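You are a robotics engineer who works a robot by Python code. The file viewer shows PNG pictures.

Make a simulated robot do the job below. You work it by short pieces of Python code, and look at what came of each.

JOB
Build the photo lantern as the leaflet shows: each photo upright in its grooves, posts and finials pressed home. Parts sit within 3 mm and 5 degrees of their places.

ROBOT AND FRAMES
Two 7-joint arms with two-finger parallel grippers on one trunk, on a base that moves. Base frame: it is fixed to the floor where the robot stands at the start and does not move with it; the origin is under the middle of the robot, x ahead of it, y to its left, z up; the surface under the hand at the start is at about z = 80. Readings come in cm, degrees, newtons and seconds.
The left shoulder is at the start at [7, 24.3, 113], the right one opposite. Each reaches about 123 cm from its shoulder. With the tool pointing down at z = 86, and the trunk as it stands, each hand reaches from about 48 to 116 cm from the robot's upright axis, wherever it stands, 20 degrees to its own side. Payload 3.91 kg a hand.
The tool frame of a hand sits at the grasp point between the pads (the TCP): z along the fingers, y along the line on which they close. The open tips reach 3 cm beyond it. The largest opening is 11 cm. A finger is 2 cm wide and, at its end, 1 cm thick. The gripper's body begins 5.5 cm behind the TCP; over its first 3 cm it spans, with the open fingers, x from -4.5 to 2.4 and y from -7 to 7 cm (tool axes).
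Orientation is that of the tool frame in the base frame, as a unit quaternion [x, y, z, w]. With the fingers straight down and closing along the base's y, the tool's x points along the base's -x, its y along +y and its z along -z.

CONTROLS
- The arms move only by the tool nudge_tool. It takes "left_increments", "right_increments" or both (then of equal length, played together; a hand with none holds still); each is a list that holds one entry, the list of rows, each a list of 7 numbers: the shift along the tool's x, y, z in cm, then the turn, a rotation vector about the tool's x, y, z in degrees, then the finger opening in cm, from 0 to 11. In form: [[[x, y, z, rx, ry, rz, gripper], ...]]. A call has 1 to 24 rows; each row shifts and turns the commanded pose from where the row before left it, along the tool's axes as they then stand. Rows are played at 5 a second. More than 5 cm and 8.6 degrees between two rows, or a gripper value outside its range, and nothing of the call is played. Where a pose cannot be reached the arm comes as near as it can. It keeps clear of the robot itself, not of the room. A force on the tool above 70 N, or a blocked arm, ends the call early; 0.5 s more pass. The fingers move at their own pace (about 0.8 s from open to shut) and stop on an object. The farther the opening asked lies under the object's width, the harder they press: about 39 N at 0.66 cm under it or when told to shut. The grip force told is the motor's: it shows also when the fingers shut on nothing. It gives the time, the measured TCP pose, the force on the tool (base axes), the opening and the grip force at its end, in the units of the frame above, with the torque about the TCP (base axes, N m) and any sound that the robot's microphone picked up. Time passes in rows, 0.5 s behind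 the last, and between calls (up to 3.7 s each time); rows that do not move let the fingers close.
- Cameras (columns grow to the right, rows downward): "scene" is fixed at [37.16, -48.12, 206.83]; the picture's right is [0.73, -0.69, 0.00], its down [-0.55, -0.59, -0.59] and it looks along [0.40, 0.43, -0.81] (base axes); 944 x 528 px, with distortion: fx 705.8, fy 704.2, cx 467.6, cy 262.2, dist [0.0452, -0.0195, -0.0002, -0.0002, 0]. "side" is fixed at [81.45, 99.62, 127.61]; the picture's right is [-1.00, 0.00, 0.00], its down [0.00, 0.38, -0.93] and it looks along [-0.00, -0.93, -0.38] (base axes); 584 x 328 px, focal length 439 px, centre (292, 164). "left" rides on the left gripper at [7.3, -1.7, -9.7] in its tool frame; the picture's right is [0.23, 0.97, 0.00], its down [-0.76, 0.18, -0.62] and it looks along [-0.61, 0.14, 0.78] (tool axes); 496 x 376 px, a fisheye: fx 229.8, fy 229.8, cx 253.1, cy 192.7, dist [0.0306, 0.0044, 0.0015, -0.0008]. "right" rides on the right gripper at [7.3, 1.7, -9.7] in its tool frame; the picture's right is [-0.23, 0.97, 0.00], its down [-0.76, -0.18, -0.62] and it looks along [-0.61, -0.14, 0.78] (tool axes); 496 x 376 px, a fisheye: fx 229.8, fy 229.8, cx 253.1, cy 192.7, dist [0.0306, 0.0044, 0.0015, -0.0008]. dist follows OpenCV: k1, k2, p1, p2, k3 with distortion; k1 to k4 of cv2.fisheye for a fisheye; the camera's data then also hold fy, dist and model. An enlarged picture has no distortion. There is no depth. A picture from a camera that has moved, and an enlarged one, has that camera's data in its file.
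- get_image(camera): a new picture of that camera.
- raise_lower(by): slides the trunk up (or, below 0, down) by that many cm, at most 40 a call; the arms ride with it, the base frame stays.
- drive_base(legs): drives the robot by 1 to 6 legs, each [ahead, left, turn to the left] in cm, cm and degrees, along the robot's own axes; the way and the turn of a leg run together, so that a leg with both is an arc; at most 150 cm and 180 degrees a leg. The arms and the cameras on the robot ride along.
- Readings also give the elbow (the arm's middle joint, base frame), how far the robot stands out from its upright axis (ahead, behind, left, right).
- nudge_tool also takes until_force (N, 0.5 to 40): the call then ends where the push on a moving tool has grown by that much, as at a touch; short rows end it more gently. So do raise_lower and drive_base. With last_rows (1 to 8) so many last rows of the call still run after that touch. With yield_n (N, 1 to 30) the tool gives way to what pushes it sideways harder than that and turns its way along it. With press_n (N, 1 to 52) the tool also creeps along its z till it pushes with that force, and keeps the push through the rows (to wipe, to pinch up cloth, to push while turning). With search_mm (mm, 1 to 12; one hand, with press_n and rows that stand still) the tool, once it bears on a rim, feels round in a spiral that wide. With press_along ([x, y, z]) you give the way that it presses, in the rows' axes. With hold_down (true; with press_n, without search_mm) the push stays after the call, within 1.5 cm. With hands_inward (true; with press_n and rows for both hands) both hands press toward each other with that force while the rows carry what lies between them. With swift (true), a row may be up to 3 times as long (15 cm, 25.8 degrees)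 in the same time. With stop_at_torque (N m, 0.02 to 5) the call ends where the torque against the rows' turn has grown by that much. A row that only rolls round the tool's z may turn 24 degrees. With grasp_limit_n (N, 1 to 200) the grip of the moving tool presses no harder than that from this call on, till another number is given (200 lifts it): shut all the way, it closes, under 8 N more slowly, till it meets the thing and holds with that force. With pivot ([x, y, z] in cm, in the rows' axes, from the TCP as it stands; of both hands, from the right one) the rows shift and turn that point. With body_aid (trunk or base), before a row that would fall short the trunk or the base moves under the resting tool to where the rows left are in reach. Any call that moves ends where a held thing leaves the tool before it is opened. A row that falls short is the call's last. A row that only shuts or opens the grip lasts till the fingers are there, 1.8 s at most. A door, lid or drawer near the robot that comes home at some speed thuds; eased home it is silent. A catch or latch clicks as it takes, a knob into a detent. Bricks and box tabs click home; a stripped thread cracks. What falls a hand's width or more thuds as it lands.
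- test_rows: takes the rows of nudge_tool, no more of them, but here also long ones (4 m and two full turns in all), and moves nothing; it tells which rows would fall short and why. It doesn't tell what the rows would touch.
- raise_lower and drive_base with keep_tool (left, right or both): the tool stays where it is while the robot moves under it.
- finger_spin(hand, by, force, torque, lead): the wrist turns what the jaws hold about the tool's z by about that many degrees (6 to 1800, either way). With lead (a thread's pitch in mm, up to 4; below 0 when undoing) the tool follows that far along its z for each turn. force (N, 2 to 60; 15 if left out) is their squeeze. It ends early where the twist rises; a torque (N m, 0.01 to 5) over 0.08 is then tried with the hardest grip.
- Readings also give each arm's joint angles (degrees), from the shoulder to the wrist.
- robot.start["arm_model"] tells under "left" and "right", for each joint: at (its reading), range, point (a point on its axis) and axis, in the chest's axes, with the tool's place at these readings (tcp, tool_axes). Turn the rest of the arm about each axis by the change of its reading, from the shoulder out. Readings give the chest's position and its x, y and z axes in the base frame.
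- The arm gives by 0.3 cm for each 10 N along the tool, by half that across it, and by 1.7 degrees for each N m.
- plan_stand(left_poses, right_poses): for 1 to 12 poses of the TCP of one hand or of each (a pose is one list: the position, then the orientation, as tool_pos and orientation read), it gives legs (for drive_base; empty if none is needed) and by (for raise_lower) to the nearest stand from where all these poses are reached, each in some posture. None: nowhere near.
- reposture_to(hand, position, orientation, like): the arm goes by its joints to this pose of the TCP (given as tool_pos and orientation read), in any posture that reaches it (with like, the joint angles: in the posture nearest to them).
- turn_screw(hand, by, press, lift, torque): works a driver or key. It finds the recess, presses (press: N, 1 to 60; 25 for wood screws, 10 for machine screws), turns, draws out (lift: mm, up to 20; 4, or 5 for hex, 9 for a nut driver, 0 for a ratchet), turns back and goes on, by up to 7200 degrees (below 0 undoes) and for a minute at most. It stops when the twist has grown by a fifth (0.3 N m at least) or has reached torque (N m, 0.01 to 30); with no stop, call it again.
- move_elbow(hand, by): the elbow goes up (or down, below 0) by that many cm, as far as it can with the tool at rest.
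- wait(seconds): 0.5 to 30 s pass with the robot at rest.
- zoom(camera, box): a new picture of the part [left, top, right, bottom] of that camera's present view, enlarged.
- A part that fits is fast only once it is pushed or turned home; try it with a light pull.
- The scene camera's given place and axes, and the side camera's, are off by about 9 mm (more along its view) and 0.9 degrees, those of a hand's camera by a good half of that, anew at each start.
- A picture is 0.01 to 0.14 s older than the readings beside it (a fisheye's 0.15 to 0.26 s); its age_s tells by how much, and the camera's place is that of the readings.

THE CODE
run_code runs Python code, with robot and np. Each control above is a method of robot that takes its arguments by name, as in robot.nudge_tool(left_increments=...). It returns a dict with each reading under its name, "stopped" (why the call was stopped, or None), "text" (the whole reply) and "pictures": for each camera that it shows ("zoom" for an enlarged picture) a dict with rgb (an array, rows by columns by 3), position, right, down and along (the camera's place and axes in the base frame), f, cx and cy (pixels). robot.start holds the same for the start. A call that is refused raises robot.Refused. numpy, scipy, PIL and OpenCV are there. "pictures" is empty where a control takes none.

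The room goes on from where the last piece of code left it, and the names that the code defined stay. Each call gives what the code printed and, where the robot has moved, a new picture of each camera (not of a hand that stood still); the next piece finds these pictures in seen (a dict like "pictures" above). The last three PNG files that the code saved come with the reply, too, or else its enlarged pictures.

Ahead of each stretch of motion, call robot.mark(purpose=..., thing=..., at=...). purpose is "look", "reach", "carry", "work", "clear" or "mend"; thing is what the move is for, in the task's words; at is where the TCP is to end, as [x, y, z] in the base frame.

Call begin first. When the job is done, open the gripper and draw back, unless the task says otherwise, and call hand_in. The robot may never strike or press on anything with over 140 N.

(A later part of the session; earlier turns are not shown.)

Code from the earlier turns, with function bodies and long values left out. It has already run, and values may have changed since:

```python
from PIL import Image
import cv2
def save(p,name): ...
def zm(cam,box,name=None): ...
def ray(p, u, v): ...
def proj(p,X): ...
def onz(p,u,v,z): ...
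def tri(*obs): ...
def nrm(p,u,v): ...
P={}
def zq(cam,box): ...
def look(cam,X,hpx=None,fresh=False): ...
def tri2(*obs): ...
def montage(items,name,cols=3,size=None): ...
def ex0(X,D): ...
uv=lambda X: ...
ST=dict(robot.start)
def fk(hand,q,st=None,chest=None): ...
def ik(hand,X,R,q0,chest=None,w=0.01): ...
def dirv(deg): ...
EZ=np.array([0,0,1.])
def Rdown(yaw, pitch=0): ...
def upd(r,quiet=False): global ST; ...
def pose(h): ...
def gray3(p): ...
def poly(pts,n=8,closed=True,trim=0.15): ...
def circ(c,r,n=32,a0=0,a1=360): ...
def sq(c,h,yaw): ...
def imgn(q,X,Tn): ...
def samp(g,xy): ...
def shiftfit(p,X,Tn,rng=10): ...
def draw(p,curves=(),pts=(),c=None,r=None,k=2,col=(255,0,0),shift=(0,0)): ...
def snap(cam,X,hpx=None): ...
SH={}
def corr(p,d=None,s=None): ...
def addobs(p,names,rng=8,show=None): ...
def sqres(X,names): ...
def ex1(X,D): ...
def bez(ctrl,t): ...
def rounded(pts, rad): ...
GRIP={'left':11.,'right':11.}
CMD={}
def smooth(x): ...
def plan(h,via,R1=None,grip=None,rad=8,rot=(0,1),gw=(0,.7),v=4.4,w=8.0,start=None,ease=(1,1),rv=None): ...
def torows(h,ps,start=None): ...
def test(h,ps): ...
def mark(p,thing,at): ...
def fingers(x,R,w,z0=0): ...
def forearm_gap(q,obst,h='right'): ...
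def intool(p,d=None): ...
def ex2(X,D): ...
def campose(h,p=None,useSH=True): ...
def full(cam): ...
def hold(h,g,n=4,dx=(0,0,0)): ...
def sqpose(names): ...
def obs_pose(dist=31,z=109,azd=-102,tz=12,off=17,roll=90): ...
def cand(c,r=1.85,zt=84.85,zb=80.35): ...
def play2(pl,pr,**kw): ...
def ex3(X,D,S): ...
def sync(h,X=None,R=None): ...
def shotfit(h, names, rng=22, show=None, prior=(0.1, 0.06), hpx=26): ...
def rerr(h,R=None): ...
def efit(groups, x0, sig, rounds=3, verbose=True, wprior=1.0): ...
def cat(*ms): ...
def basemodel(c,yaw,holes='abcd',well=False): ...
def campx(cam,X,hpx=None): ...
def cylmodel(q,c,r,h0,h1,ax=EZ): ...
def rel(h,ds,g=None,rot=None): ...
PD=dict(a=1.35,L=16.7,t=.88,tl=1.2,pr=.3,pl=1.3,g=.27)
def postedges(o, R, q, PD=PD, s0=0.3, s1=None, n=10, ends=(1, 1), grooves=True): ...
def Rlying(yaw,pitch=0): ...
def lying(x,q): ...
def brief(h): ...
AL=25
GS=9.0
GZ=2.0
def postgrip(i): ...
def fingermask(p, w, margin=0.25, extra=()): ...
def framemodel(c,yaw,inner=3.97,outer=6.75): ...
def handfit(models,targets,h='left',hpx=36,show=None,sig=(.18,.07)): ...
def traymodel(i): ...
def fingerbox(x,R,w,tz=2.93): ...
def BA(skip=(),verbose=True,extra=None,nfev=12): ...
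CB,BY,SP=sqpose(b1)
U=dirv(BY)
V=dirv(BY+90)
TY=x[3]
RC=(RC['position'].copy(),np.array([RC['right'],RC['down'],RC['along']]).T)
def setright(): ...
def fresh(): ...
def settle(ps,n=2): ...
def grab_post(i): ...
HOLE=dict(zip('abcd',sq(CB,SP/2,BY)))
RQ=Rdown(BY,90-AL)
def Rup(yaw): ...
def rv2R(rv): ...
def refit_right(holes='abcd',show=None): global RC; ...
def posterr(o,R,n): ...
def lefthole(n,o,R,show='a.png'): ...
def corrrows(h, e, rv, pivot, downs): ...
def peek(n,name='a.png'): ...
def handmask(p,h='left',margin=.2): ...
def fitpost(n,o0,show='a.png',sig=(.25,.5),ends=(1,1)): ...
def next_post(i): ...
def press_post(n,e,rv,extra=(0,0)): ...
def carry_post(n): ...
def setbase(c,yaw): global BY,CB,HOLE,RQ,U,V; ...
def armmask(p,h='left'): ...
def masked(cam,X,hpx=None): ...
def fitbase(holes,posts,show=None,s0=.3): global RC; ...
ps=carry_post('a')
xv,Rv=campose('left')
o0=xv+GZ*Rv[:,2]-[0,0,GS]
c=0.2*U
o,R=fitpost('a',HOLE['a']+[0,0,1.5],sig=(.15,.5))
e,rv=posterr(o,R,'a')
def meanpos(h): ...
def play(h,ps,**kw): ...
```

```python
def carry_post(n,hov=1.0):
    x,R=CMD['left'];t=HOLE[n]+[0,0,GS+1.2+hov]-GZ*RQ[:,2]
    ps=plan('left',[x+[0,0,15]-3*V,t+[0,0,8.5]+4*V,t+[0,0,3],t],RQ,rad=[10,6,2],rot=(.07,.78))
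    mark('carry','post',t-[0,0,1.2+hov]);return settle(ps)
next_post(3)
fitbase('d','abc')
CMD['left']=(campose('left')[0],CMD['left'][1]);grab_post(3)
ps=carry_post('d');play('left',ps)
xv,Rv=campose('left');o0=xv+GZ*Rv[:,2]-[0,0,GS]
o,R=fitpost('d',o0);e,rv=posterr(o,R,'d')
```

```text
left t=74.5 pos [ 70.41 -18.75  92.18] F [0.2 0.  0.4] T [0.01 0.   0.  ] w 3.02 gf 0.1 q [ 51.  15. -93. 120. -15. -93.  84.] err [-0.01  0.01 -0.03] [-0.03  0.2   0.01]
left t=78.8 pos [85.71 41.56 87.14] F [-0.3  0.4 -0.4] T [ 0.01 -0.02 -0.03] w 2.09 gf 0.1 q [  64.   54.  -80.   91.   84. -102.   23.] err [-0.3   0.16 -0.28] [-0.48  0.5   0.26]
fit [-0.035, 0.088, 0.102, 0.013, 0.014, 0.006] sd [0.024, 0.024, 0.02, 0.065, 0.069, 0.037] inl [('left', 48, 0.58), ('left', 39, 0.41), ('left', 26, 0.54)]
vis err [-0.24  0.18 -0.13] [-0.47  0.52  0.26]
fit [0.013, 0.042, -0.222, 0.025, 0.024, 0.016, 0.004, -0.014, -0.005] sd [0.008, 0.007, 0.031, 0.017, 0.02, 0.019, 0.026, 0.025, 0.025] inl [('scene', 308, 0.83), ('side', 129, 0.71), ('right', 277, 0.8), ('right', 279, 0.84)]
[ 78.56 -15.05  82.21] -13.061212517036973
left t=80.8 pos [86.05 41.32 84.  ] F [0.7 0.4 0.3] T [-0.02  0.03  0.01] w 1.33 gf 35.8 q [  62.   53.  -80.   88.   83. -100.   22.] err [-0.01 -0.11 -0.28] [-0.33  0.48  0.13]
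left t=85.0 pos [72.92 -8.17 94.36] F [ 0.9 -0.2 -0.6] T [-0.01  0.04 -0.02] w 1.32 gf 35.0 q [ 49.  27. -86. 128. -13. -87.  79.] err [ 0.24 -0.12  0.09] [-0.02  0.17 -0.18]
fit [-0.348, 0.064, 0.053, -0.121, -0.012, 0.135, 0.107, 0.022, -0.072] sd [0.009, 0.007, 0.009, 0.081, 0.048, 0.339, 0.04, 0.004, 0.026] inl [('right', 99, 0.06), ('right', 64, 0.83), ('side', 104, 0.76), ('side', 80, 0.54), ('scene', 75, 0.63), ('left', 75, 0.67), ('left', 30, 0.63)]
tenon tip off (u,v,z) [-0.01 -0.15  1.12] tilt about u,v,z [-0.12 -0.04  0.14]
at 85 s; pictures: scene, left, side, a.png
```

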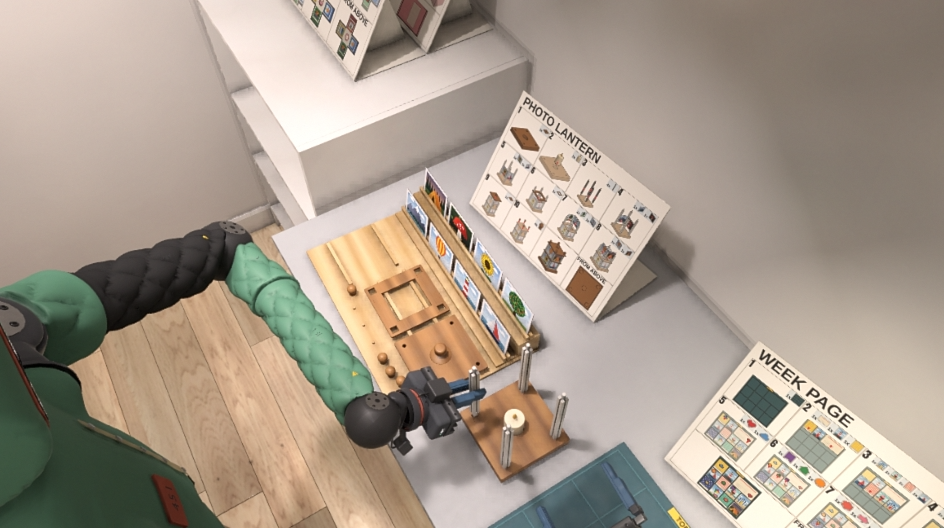

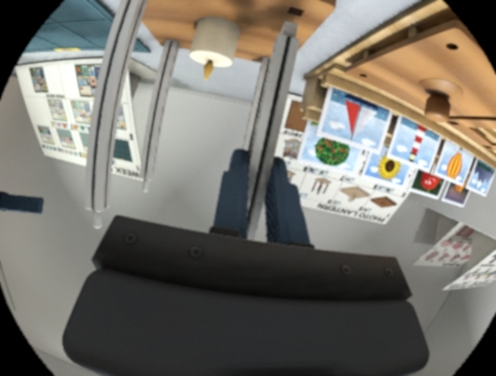

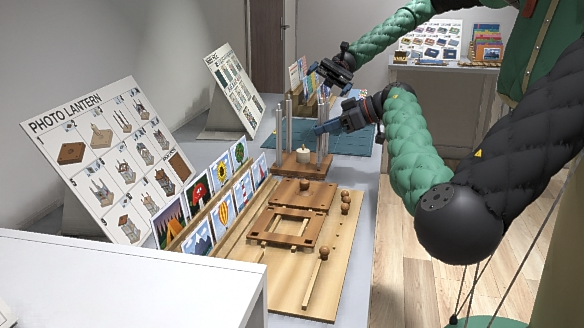

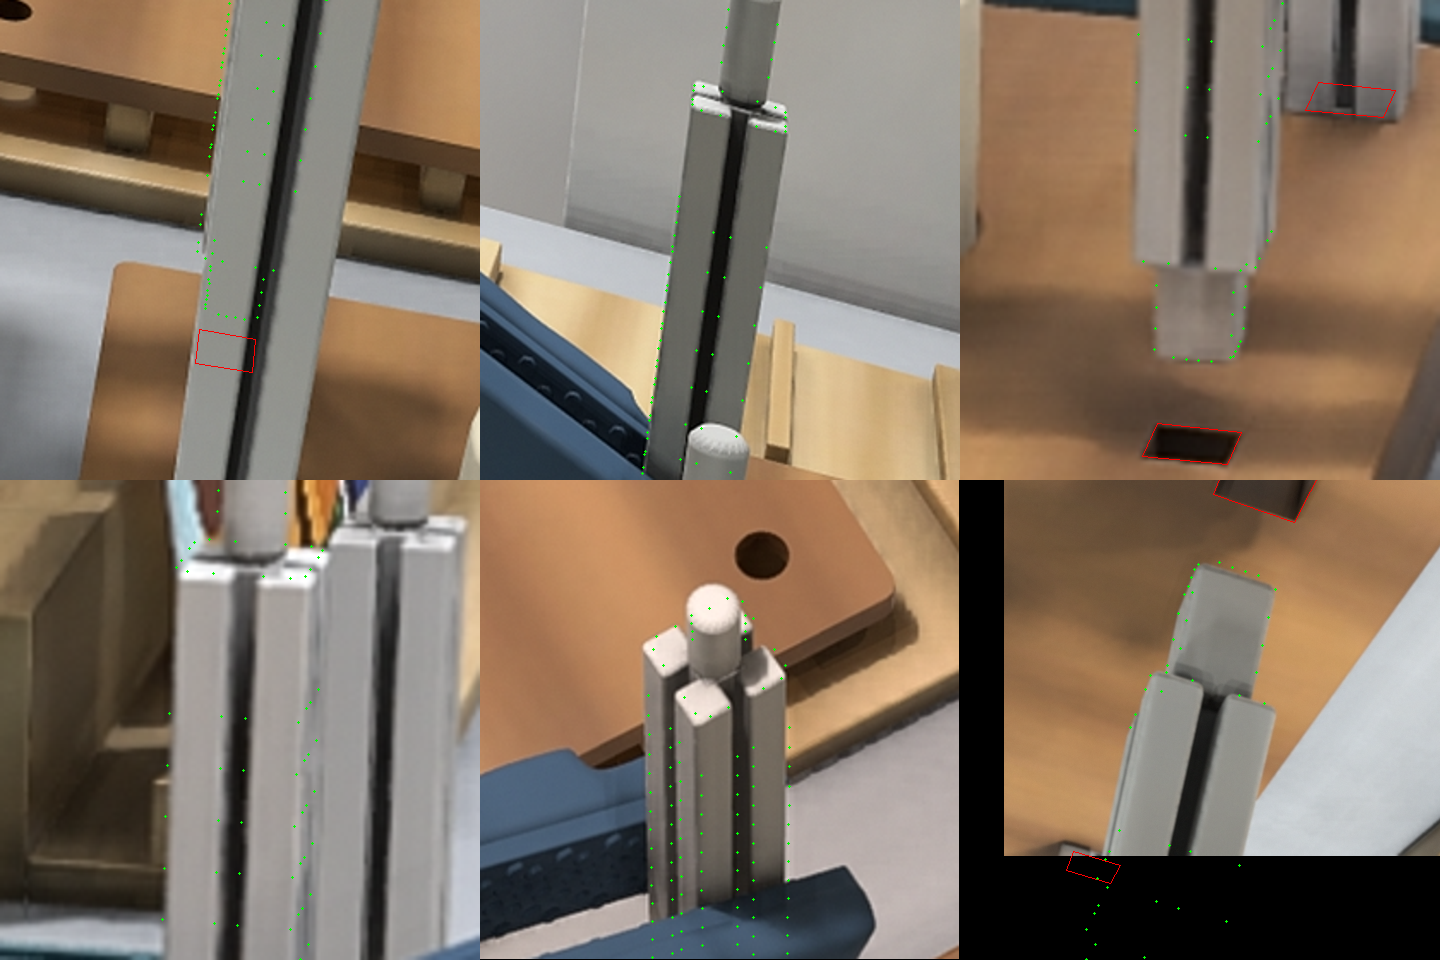

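```python
r=press_post('d',e,rv*0)
```

```text
left t=87.6 pos [73.07 -8.12 92.1 ] F [-0.6 -0.2  1.2] T [ 0.09  0.03 -0.01] w 1.32 gf 34.7 q [ 48.  28. -87. 126. -15. -86.  80.] err [ 0.23 -0.17  0.78] [0.11 0.25 0.04]
  >> ['heard: snap', "stopped in row 10 (left hand): the force on the tool changed by as much as was asked; the commanded pose now lies on the row's line, as far along as the tool got"]
went down 2.2187963433953826 of 2.3179902699815615
at 88 s; pictures: scene, left, side, b.png
```

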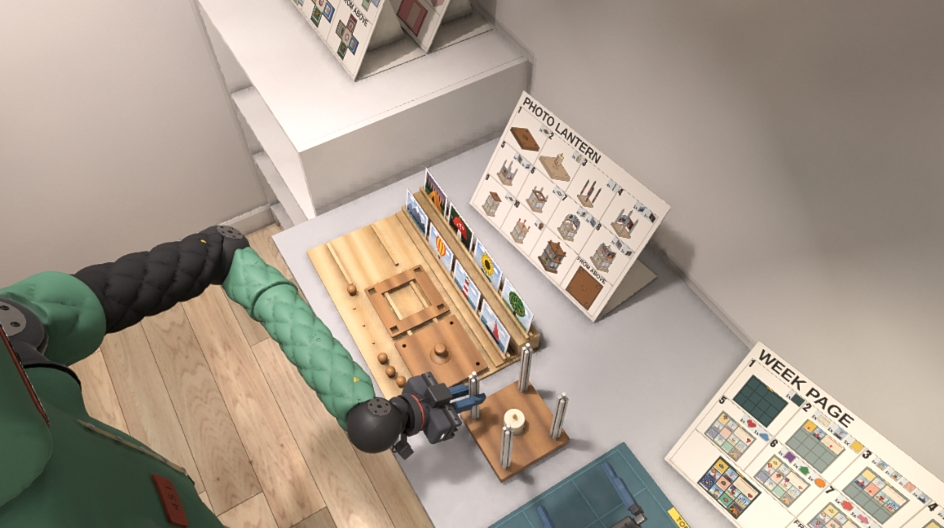

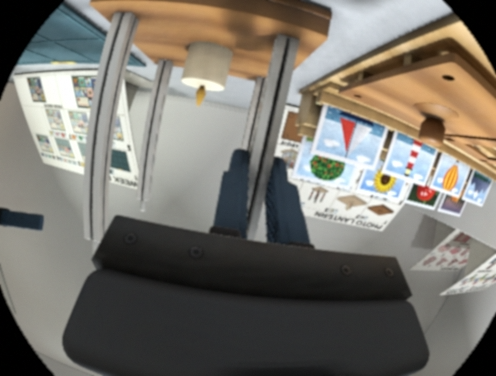

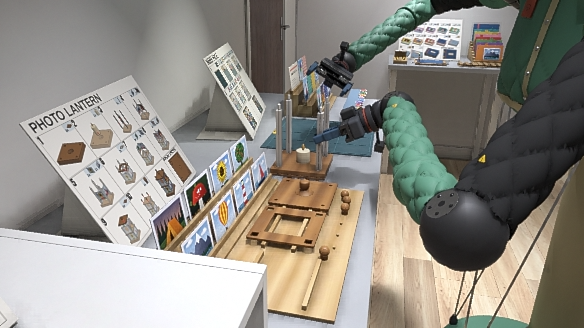

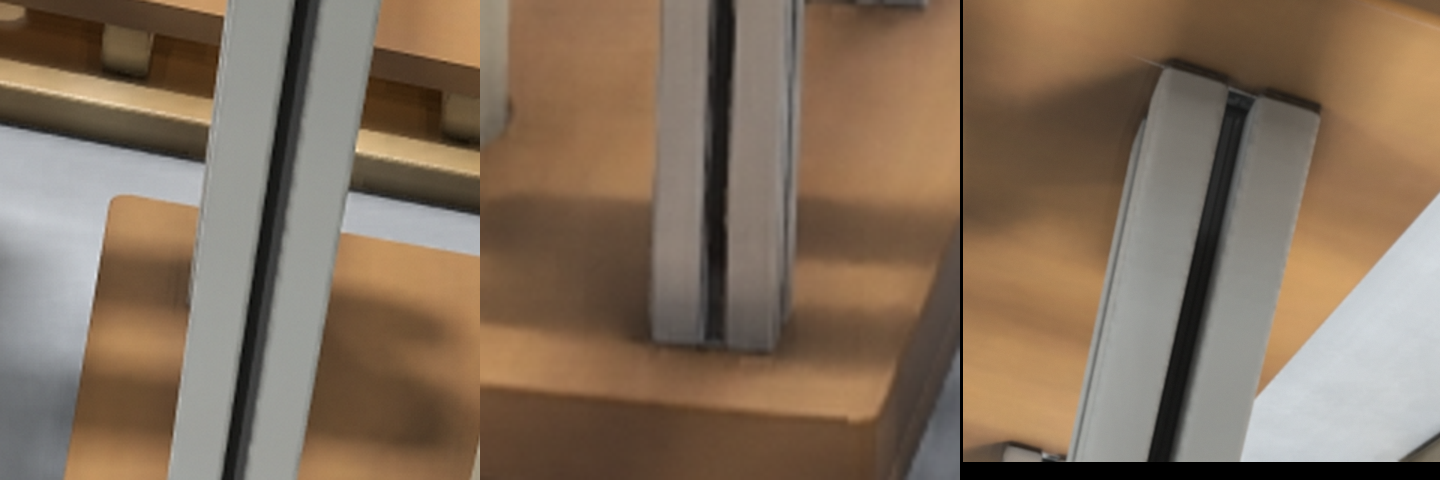

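```python
PH={}
rowF=['mount','ball','light','boat'];rowB=['tent','mush','sun','tree']
for k in('tent_tl','tent_tr','mush_tl','mush_tr','sun_tr','tree_tl','mount_tl','mount_tr','ball_tl','ball_tr','light_tl','light_tr','boat_tl'): print(k,P[k],[round(P[k]@dirv(TY),2),round(P[k]@dirv(TY+90),2)])
UT,VT=dirv(TY),dirv(TY+90)
f0=(P['mount_tl']+P['mount_tr'])/2;b0_=(P['tent_tl']+P['tent_tr'])/2
for i in range(4): PH[rowF[i]]=f0-i*11.4*VT;PH[rowB[i]]=b0_-i*11.4*VT
def rect(p,top,w=11.4,h=8.6,yaw=None,s=32):
    v=dirv((TY if yaw is None else yaw)+90)
    src=proj(corr(p),[top+v*w/2+[0,0,.4],top-v*w/2+[0,0,.4],top-v*w/2+[0,0,.4-h],top+v*w/2+[0,0,.4-h]])
    W,H=int(w*s),int(h*s);M=cv2.getPerspectiveTransform(np.float32(src),np.float32([[0,0],[W,0],[W,H],[0,H]]))
    return cv2.warpPerspective(p['rgb'],M,(W,H),flags=cv2.INTER_CUBIC)
PZ={n:snap('scene',PH[n]-[0,0,3]) for n in PH}
montage([rect(PZ[n],PH[n]) for n in rowB+rowF],'a.png',4)
L=Image.open('leaf.png')
cr=[L.crop(b).resize(((b[2]-b[0])*4,(b[3]-b[1])*4),Image.BICUBIC) for b in[(1450,310,1650,460),(1550,145,1750,240),(1010,675,1210,825),(1110,575,1310,665),(140,770,340,920),(1440,690,1640,840)]]
montage(cr,'b.png',2)
```

```text
tent_tl [104.26  38.02  93.01] [np.float64(91.95), np.float64(62.14)]
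tent_tr [101.78  28.19  93.  ] [np.float64(91.92), np.float64(51.99)]
mush_tl [101.5   26.99  92.99] [np.float64(91.94), np.float64(50.77)]
mush_tr [99.04 17.12 93.03] [np.float64(91.95), np.float64(40.6)]
sun_tr [96.26  6.08 93.04] [np.float64(91.92), np.float64(29.21)]
tree_tl [95.98  4.81 93.03] [np.float64(91.96), np.float64(27.91)]
mount_tl [99.43 39.24 89.04] [np.float64(86.97), np.float64(62.15)]
mount_tr [96.99 29.45 89.1 ] [np.float64(86.97), np.float64(52.06)]
ball_tl [96.67 28.16 89.05] [np.float64(86.97), np.float64(50.73)]
ball_tr [94.18 18.34 89.07] [np.float64(86.94), np.float64(40.6)]
light_tl [93.93 17.13 89.02] [np.float64(86.99), np.float64(39.36)]
light_tr [91.36  7.21 89.17] [np.float64(86.9), np.float64(29.12)]
boat_tl [91.06  5.97 89.21] [np.float64(86.91), np.float64(27.84)]
at 88 s; pictures: a.png, b.png
```

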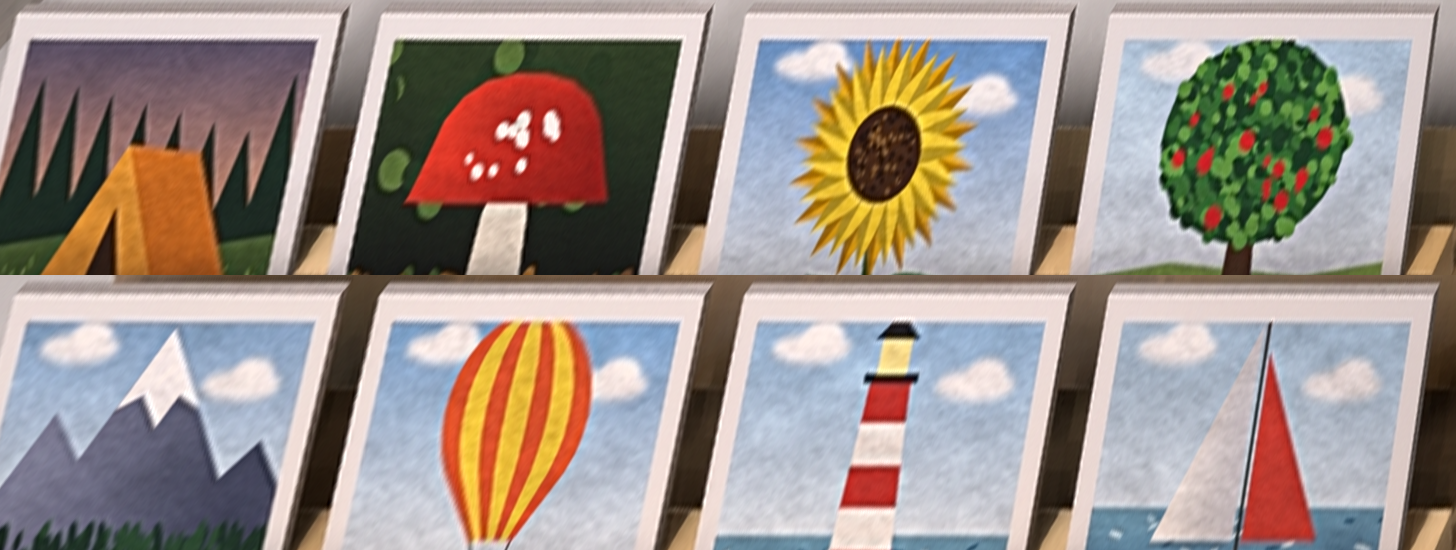

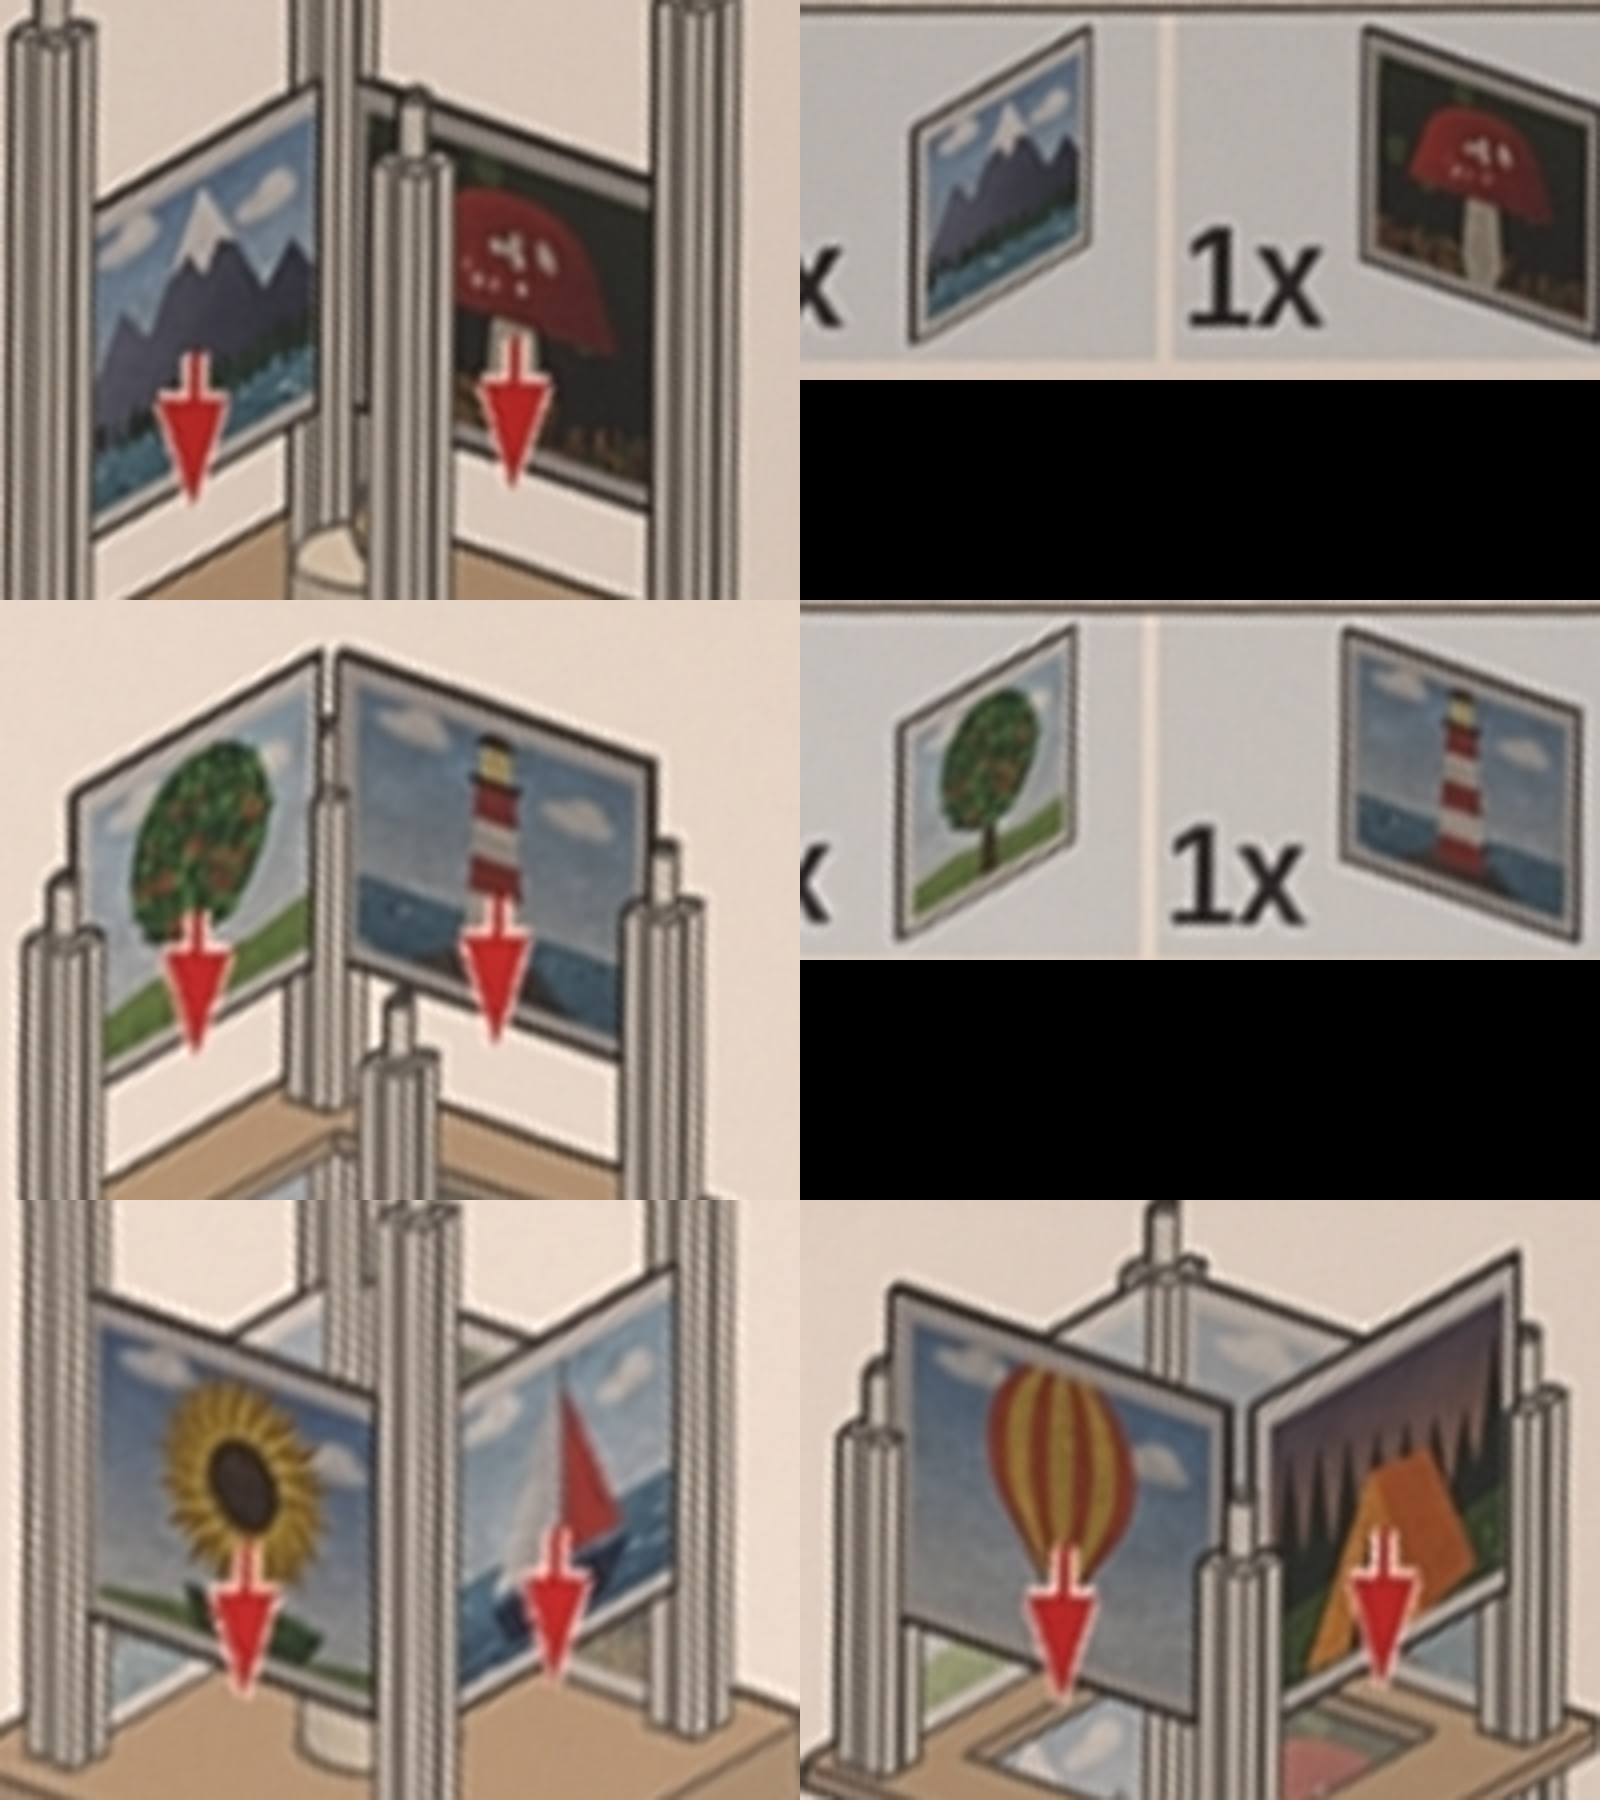

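```python
PW,PHH,PT=10.15,7.6,0.18
def photoedges(top,R,q,hvis=None,W=None,H=None,Th=None,n=12,bottom=True,inner=None):
    # top: middle of top edge (mid thickness); R columns: width dir, normal, up
    W=W or PW;H=H or PHH;Th=Th or PT;c=R.T@(q['position']-top);s=np.sign(c[1]);hv=H if hvis is None else hvis
    Wd=lambda *pts:[top+R@np.array(p,float) for p in pts];ms=[]
    for sx in(-1,1):
        ms.append(poly(Wd((sx*W/2,s*Th/2,0),(sx*W/2,s*Th/2,-hv)),n,False,.04))
        if sx*c[0]>W/2: ms.append(poly(Wd((sx*W/2,-s*Th/2,0),(sx*W/2,-s*Th/2,-hv)),n,False,.04))
    ms.append(poly(Wd((-W/2,s*Th/2,0),(W/2,s*Th/2,0)),n,False,.04))
    if c[2]>0: ms.append(poly(Wd((-W/2,-s*Th/2,0),(W/2,-s*Th/2,0)),n,False,.04))
    if bottom and hvis is None: ms.append(poly(Wd((-W/2,s*Th/2,-H),(W/2,s*Th/2,-H)),n+6,False,.03))
    if inner:
        b=inner;pts=Wd((-W/2+b,s*Th/2,-min(hv,H-b)),(-W/2+b,s*Th/2,-b),(W/2-b,s*Th/2,-b),(W/2-b,s*Th/2,-min(hv,H-b)))
        ms.append(poly(pts,n,hvis is None,.05))
    return cat(*ms)
def Rrack(lean,yaw=None):
    y=TY if yaw is None else yaw;u=dirv(y);v=dirv(y+90);return rv2R(v*lean)@np.c_[v,-u,EZ]
PS={n:armmask(snap('side',PH[n]-[0,0,3])) for n in PH}
PL={};ims=[]
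for n in rowF+rowB:
    pics=[PZ[n],PS[n]]
    f=lambda x,q:(q,*photoedges(PH[n]+x[0]*UT+x[1]*VT+x[2]*EZ,Rrack(x[3],TY+x[4]),q,hvis=4.5,W=x[5],Th=x[6],inner=x[7]))
    x=efit([(p,lambda x,q=corr(p):f(x,q)) for p in pics],[.08,0,0,9,0,10.15,.18,.48],[.1,.1,.1,2.5,.3,.06,.04,.05],rounds=3)
    PL[n]=x
    if n in('mount','boat','tent','sun'):
        for p in pics: ims.append(draw(p,pts=[f(x,corr(p))[1]],c=PH[n]-[0,0,3],r=230 if p['cam']=='scene' else 160,k=1 if p['cam']=='scene' else 1.44))
montage(ims,'a.png',4)
```

```text
fit [-0.071, -0.059, 0.023, 8.451, -0.035, 10.144, 0.031, 0.578] sd [0.011, 0.011, 0.02, 0.316, 0.075, 0.027, 0.014, 0.016] inl [('scene', 96, 0.97), ('side', 92, 0.73)]
fit [-0.077, -0.05, 0.046, 8.389, -0.016, 10.161, 0.023, 0.585] sd [0.01, 0.01, 0.018, 0.245, 0.064, 0.023, 0.012, 0.015] inl [('scene', 96, 0.99), ('side', 96, 1.0)]
fit [-0.024, -0.047, 0.081, 8.42, -0.047, 10.223, 0.12, 0.052] sd [0.01, 0.011, 0.022, 0.281, 0.069, 0.025, 0.015, 0.017] inl [('scene', 96, 0.89), ('side', 96, 0.8)]
fit [-0.086, -0.038, 0.101, 8.329, -0.03, 10.2, 0.01, 0.045] sd [0.01, 0.01, 0.021, 0.266, 0.073, 0.023, 0.013, 0.017] inl [('scene', 96, 1.0), ('side', 96, 1.0)]
fit [-0.035, -0.009, 0.083, 8.329, -0.012, 10.147, 0.023, 0.585] sd [0.01, 0.009, 0.015, 0.233, 0.065, 0.021, 0.012, 0.012] inl [('scene', 96, 0.99), ('side', 93, 0.99)]
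fit [-0.038, -0.007, 0.1, 8.331, -0.011, 10.153, 0.024, 0.592] sd [0.01, 0.009, 0.016, 0.236, 0.063, 0.022, 0.012, 0.013] inl [('scene', 96, 1.0), ('side', 96, 0.99)]
fit [-0.041, -0.006, 0.11, 8.304, -0.016, 10.152, 0.026, 0.582] sd [0.01, 0.009, 0.017, 0.255, 0.069, 0.022, 0.013, 0.014] inl [('scene', 96, 1.0), ('side', 96, 1.0)]
fit [-0.043, -0.001, 0.123, 8.281, -0.009, 10.149, 0.029, 0.577] sd [0.011, 0.01, 0.019, 0.284, 0.078, 0.022, 0.014, 0.016] inl [('scene', 96, 0.97), ('side', 96, 0.97)]
at 88 s; pictures: a.png
```

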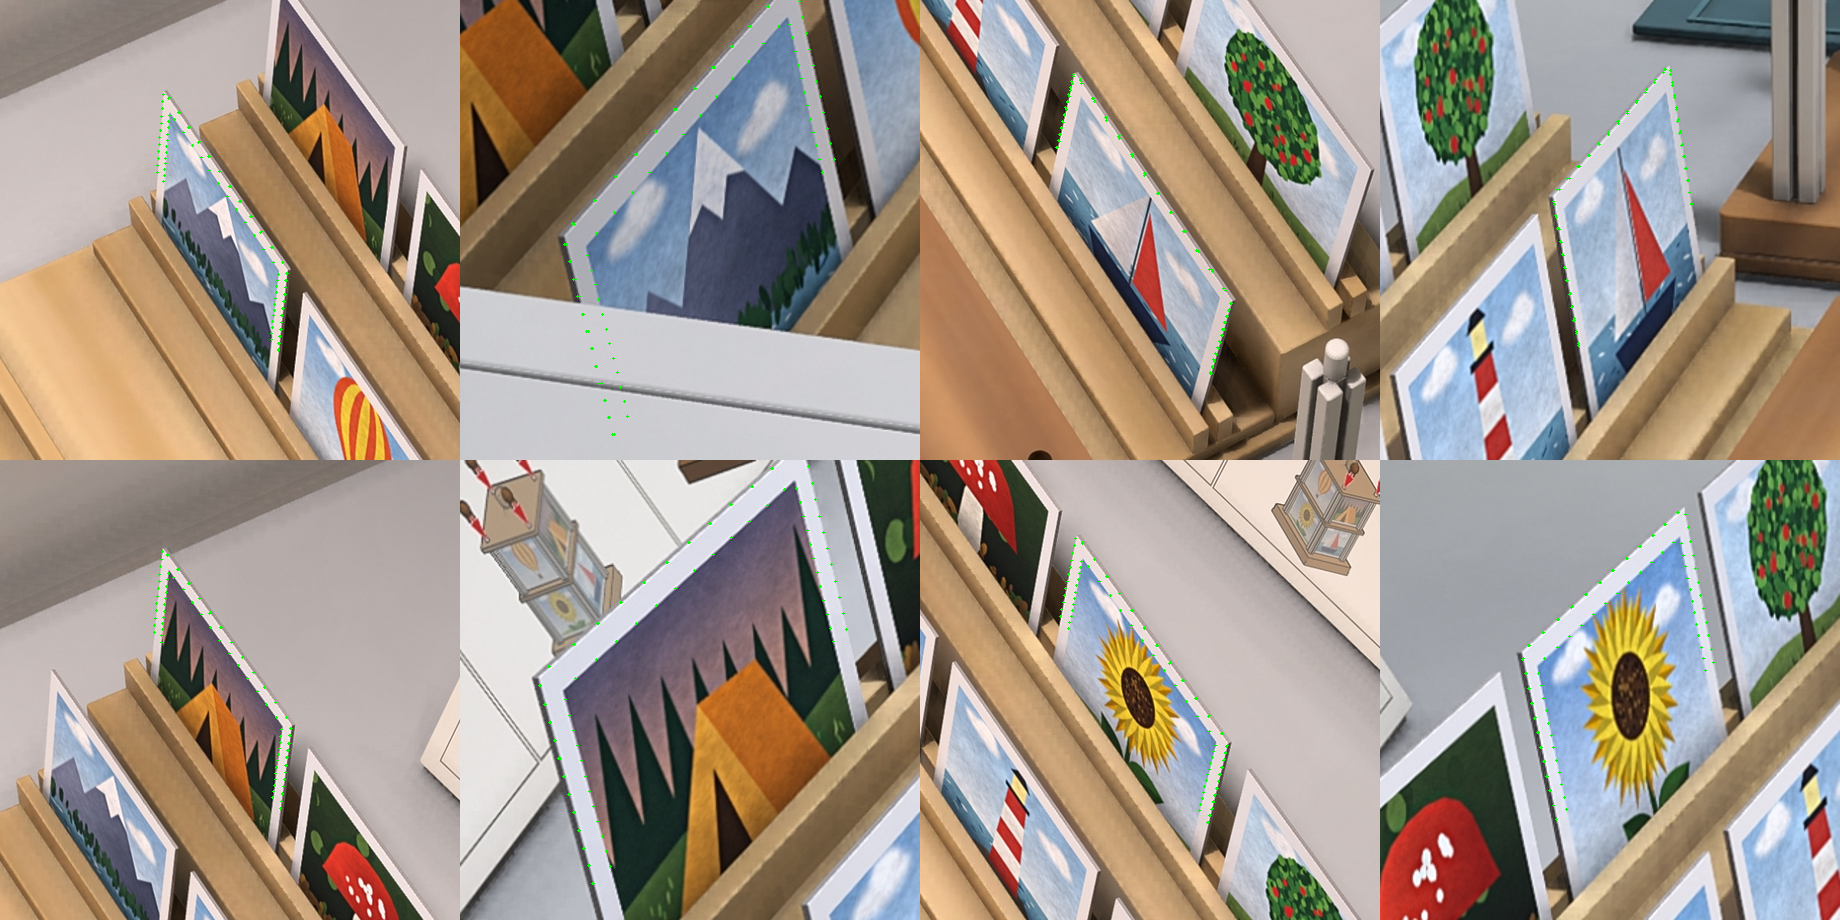

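```python
for n in rowF: PH[n]=PH[n]+(0.0)*UT+(-.05)*VT+(0.05)*EZ
for n in rowB: PH[n]=PH[n]+(0.04)*UT+(-.005)*VT+(0.09)*EZ
LEAN=8.35;PT=0.16
ims=[]
for n in 'ab':
    p=snap('right',HOLE[n]+[0,0,16.2],14);print(p['f'],np.linalg.norm(p['position']-HOLE[n]-[0,0,16]))
    ims.append(draw(p,pts=[postedges(HOLE[n]+[0,0,.03],Rup(BY),corr(p),n=120)[0]],k=2))
montage(ims,'a.png',2)
ims=[]
for n in 'ab':
    p=snap('scene',HOLE[n]+[0,0,16.2],22)
    ims.append(draw(p,c=HOLE[n]+[0,0,16.2],r=130,k=3))
p=snap('side',HOLE['c']+[0,0,16.2],12);ims.append(draw(p,c=HOLE['c']+[0,0,16.2],r=130,k=3))
montage(ims,'b.png',3)
```

```text
1850.3 27.135516234220596
1850.3 29.442574345834316
at 88 s; pictures: a.png
```

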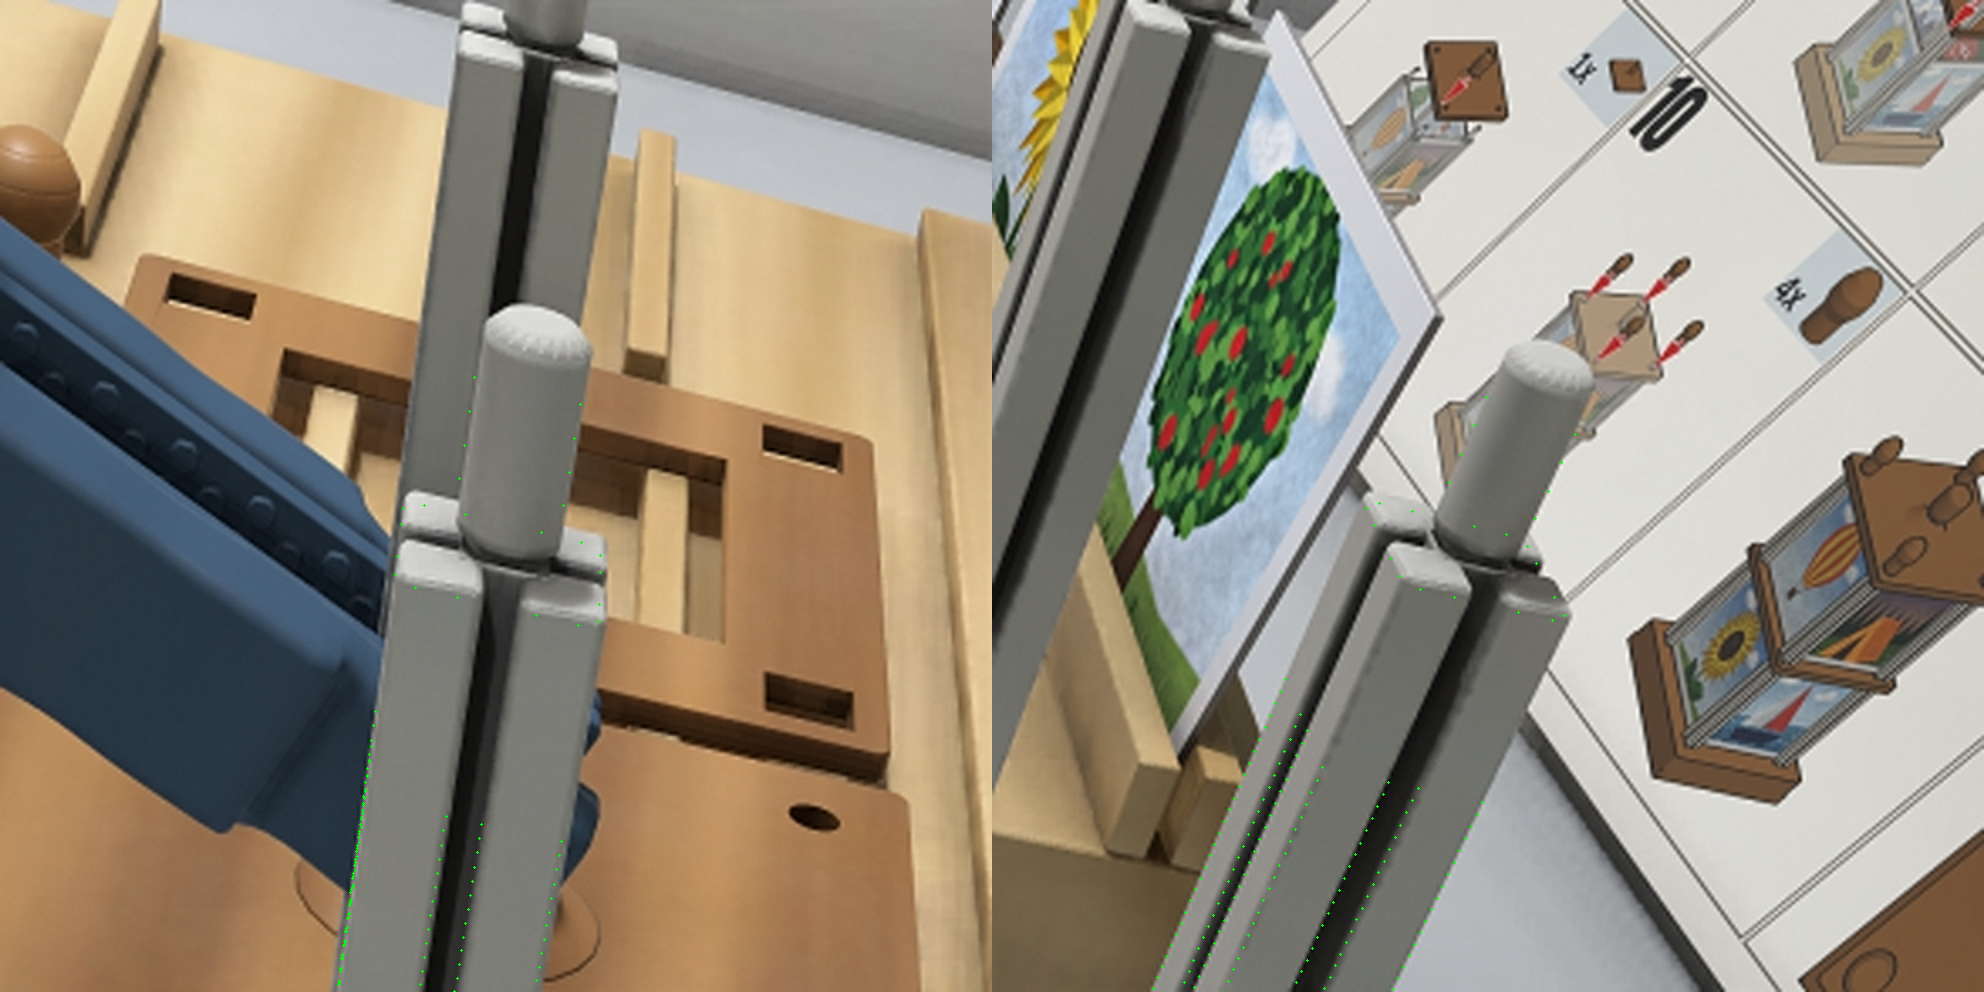

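```python
PD['pr']=.335;PD['g']=.26
GD=1.5;GX=1.0;TIP=2.95
RK=rv2R(VT*LEAN)@Rdown(TY-90)
def photogrip(n): return PH[n]+RK@[GX,0,-(TIP-GD)]
print(RK)
x,R=CMD['left'];g=photogrip('mount');pre=g-3.2*RK[:,2];back=x-6.5*R[:,2]
ps=plan('left',[back+[0,0,1],back+[0,0,9]+14*V,pre+[0,0,9]-6*V-3*U,pre-3*RK[:,2],pre],RK,1.8,rad=[4,10,8,2],rot=(.12,.9),gw=(.3,.8),start=CMD['left'])
print(np.array([[X@U,X@V,X[2]] for X,_,_ in ps]).round(1).tolist())
q=np.array(ST['left_joint angles'])
for X,Rn,_ in ps[::3]+ps[-1:]:
    q,e=ik('left',X,Rn,q);pts=fk('left',q)[2];print(q.round(0),round(e,2),'elbow',pts[3].round(0),'wrist',pts[5].round(0))
test('left',ps)
```

```text
[[ 0.24  0.96 -0.14]
 [ 0.97 -0.24  0.04]
 [-0.   -0.15 -0.99]]
[[71.4, 8.6, 93.1], [68.1, 9.3, 95.6], [67.1, 12.5, 98.1], [67.1, 16.2, 100.2], [67.5, 19.7, 101.8], [68.4, 22.8, 102.8], [69.6, 25.7, 103.3], [71.0, 28.4, 103.5], [72.6, 30.8, 103.5], [74.1, 33.2, 103.4], [75.7, 35.6, 103.3], [77.3, 38.1, 103.2], [79.0, 40.6, 103.1], [80.8, 43.3, 103.0], [82.7, 46.1, 102.8], [84.8, 49.4, 102.1], [86.8, 52.8, 100.4], [88.4, 55.6, 97.7], [88.8, 56.6, 94.9], [88.6, 56.6, 93.7]]
[ 47.  28. -87. 127. -15. -86.  80.] 0.0 elbow [57. 46. 97.] wrist [ 55.  -4. 101.]
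[ 54.  40. -85. 140.  -0. -84.  72.] 0.01 elbow [ 56.  56. 104.] wrist [ 53.   6. 110.]
[ 65.  54. -83. 138.  32. -64.  47.] 0.02 elbow [ 52.  65. 116.] wrist [ 62.  16. 116.]
[ 72.  58. -82. 126.  64. -61.   9.] 0.02 elbow [ 51.  68. 121.] wrist [ 73.  23. 120.]
[ 76.  55. -82. 112.  83. -73. -24.] 0.01 elbow [ 53.  66. 122.] wrist [ 84.  27. 121.]
[ 80.  50. -85.  95.  89. -88. -53.] 0.01 elbow [ 57.  63. 124.] wrist [ 95.  30. 121.]
[ 78.  46. -89.  80.  86. -89. -69.] 0.01 elbow [ 60.  60. 122.] wrist [102.  34. 114.]
[ 77.  46. -89.  80.  86. -88. -69.] 0.0 elbow [ 59.  60. 121.] wrist [102.  34. 113.]
20 rows every row is in reach
at 88 s; pictures: scene, side
```

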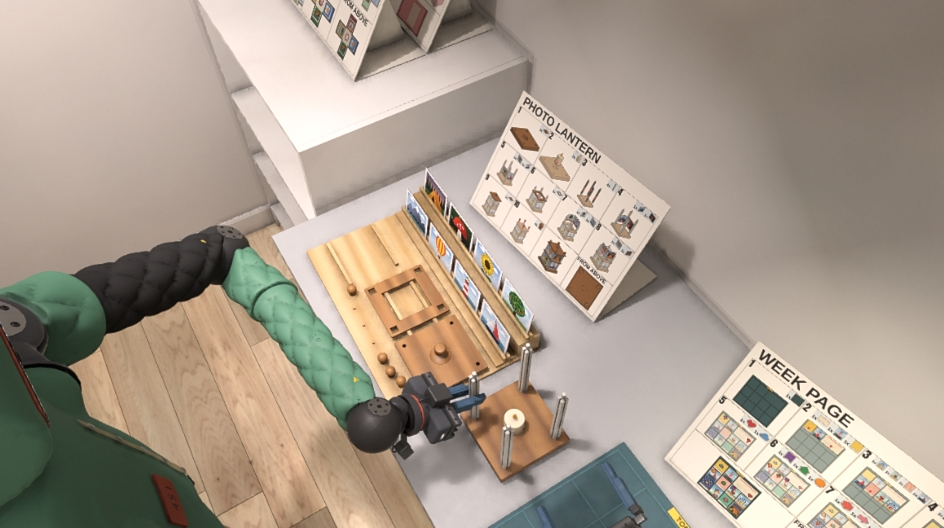

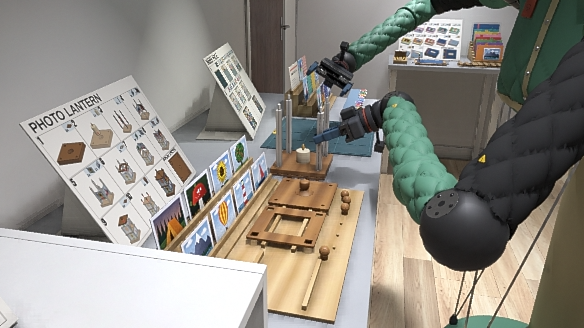

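```python
mark('clear','post',back)
play('left',rel('left',[[0,0,0],[0,0,0]],3.0))
mark('reach','photo',g)
ps=plan('left',[back+[0,0,1],back+[0,0,9]+14*V,pre+[0,0,9]-6*V-3*U,pre-3*RK[:,2],pre],RK,1.8,rad=[4,10,8,2],rot=(.12,.9),gw=(.3,.8))
play('left',settle(ps))
def rackmodel(names):
    return lambda q:cat(*[photoedges(PH[n],Rrack(LEAN),q,hvis=5.5,n=24,inner=.585) for n in names])
pl=[snap('left',PH['mount']+5*VT-[0,0,1],36),snap('left',PH['tent']+5*VT-[0,0,1],36),snap('left',PH['tent']-5*VT-[0,0,1],36),snap('left',PH['mount']+5*VT-[0,0,5],36)]
montage([draw(p,pts=[rackmodel(['mount','tent','mush'])(corr(p))[0]],k=1) for p in pl],'a.png',4)
```

```text
left t=88.3 pos [73.02 -8.07 92.06] F [-0.2 -0.9  0.5] T [-0.01  0.01 -0.05] w 3.04 gf 0.0 q [ 48.  28. -87. 126. -15. -86.  80.] err [-0.05  0.05 -0.04] [0.17 0.31 0.03]
left t=92.8 pos [98.87 35.4  93.42] F [0.9 0.5 0.3] T [ 0.02  0.02 -0.01] w 1.80 gf 0.1 q [ 82.  47. -96.  83.  90. -85. -68.] err [-0.28  0.23 -0.32] [-0.2   0.55  0.27]
at 93 s; pictures: scene, left, side, a.png
```

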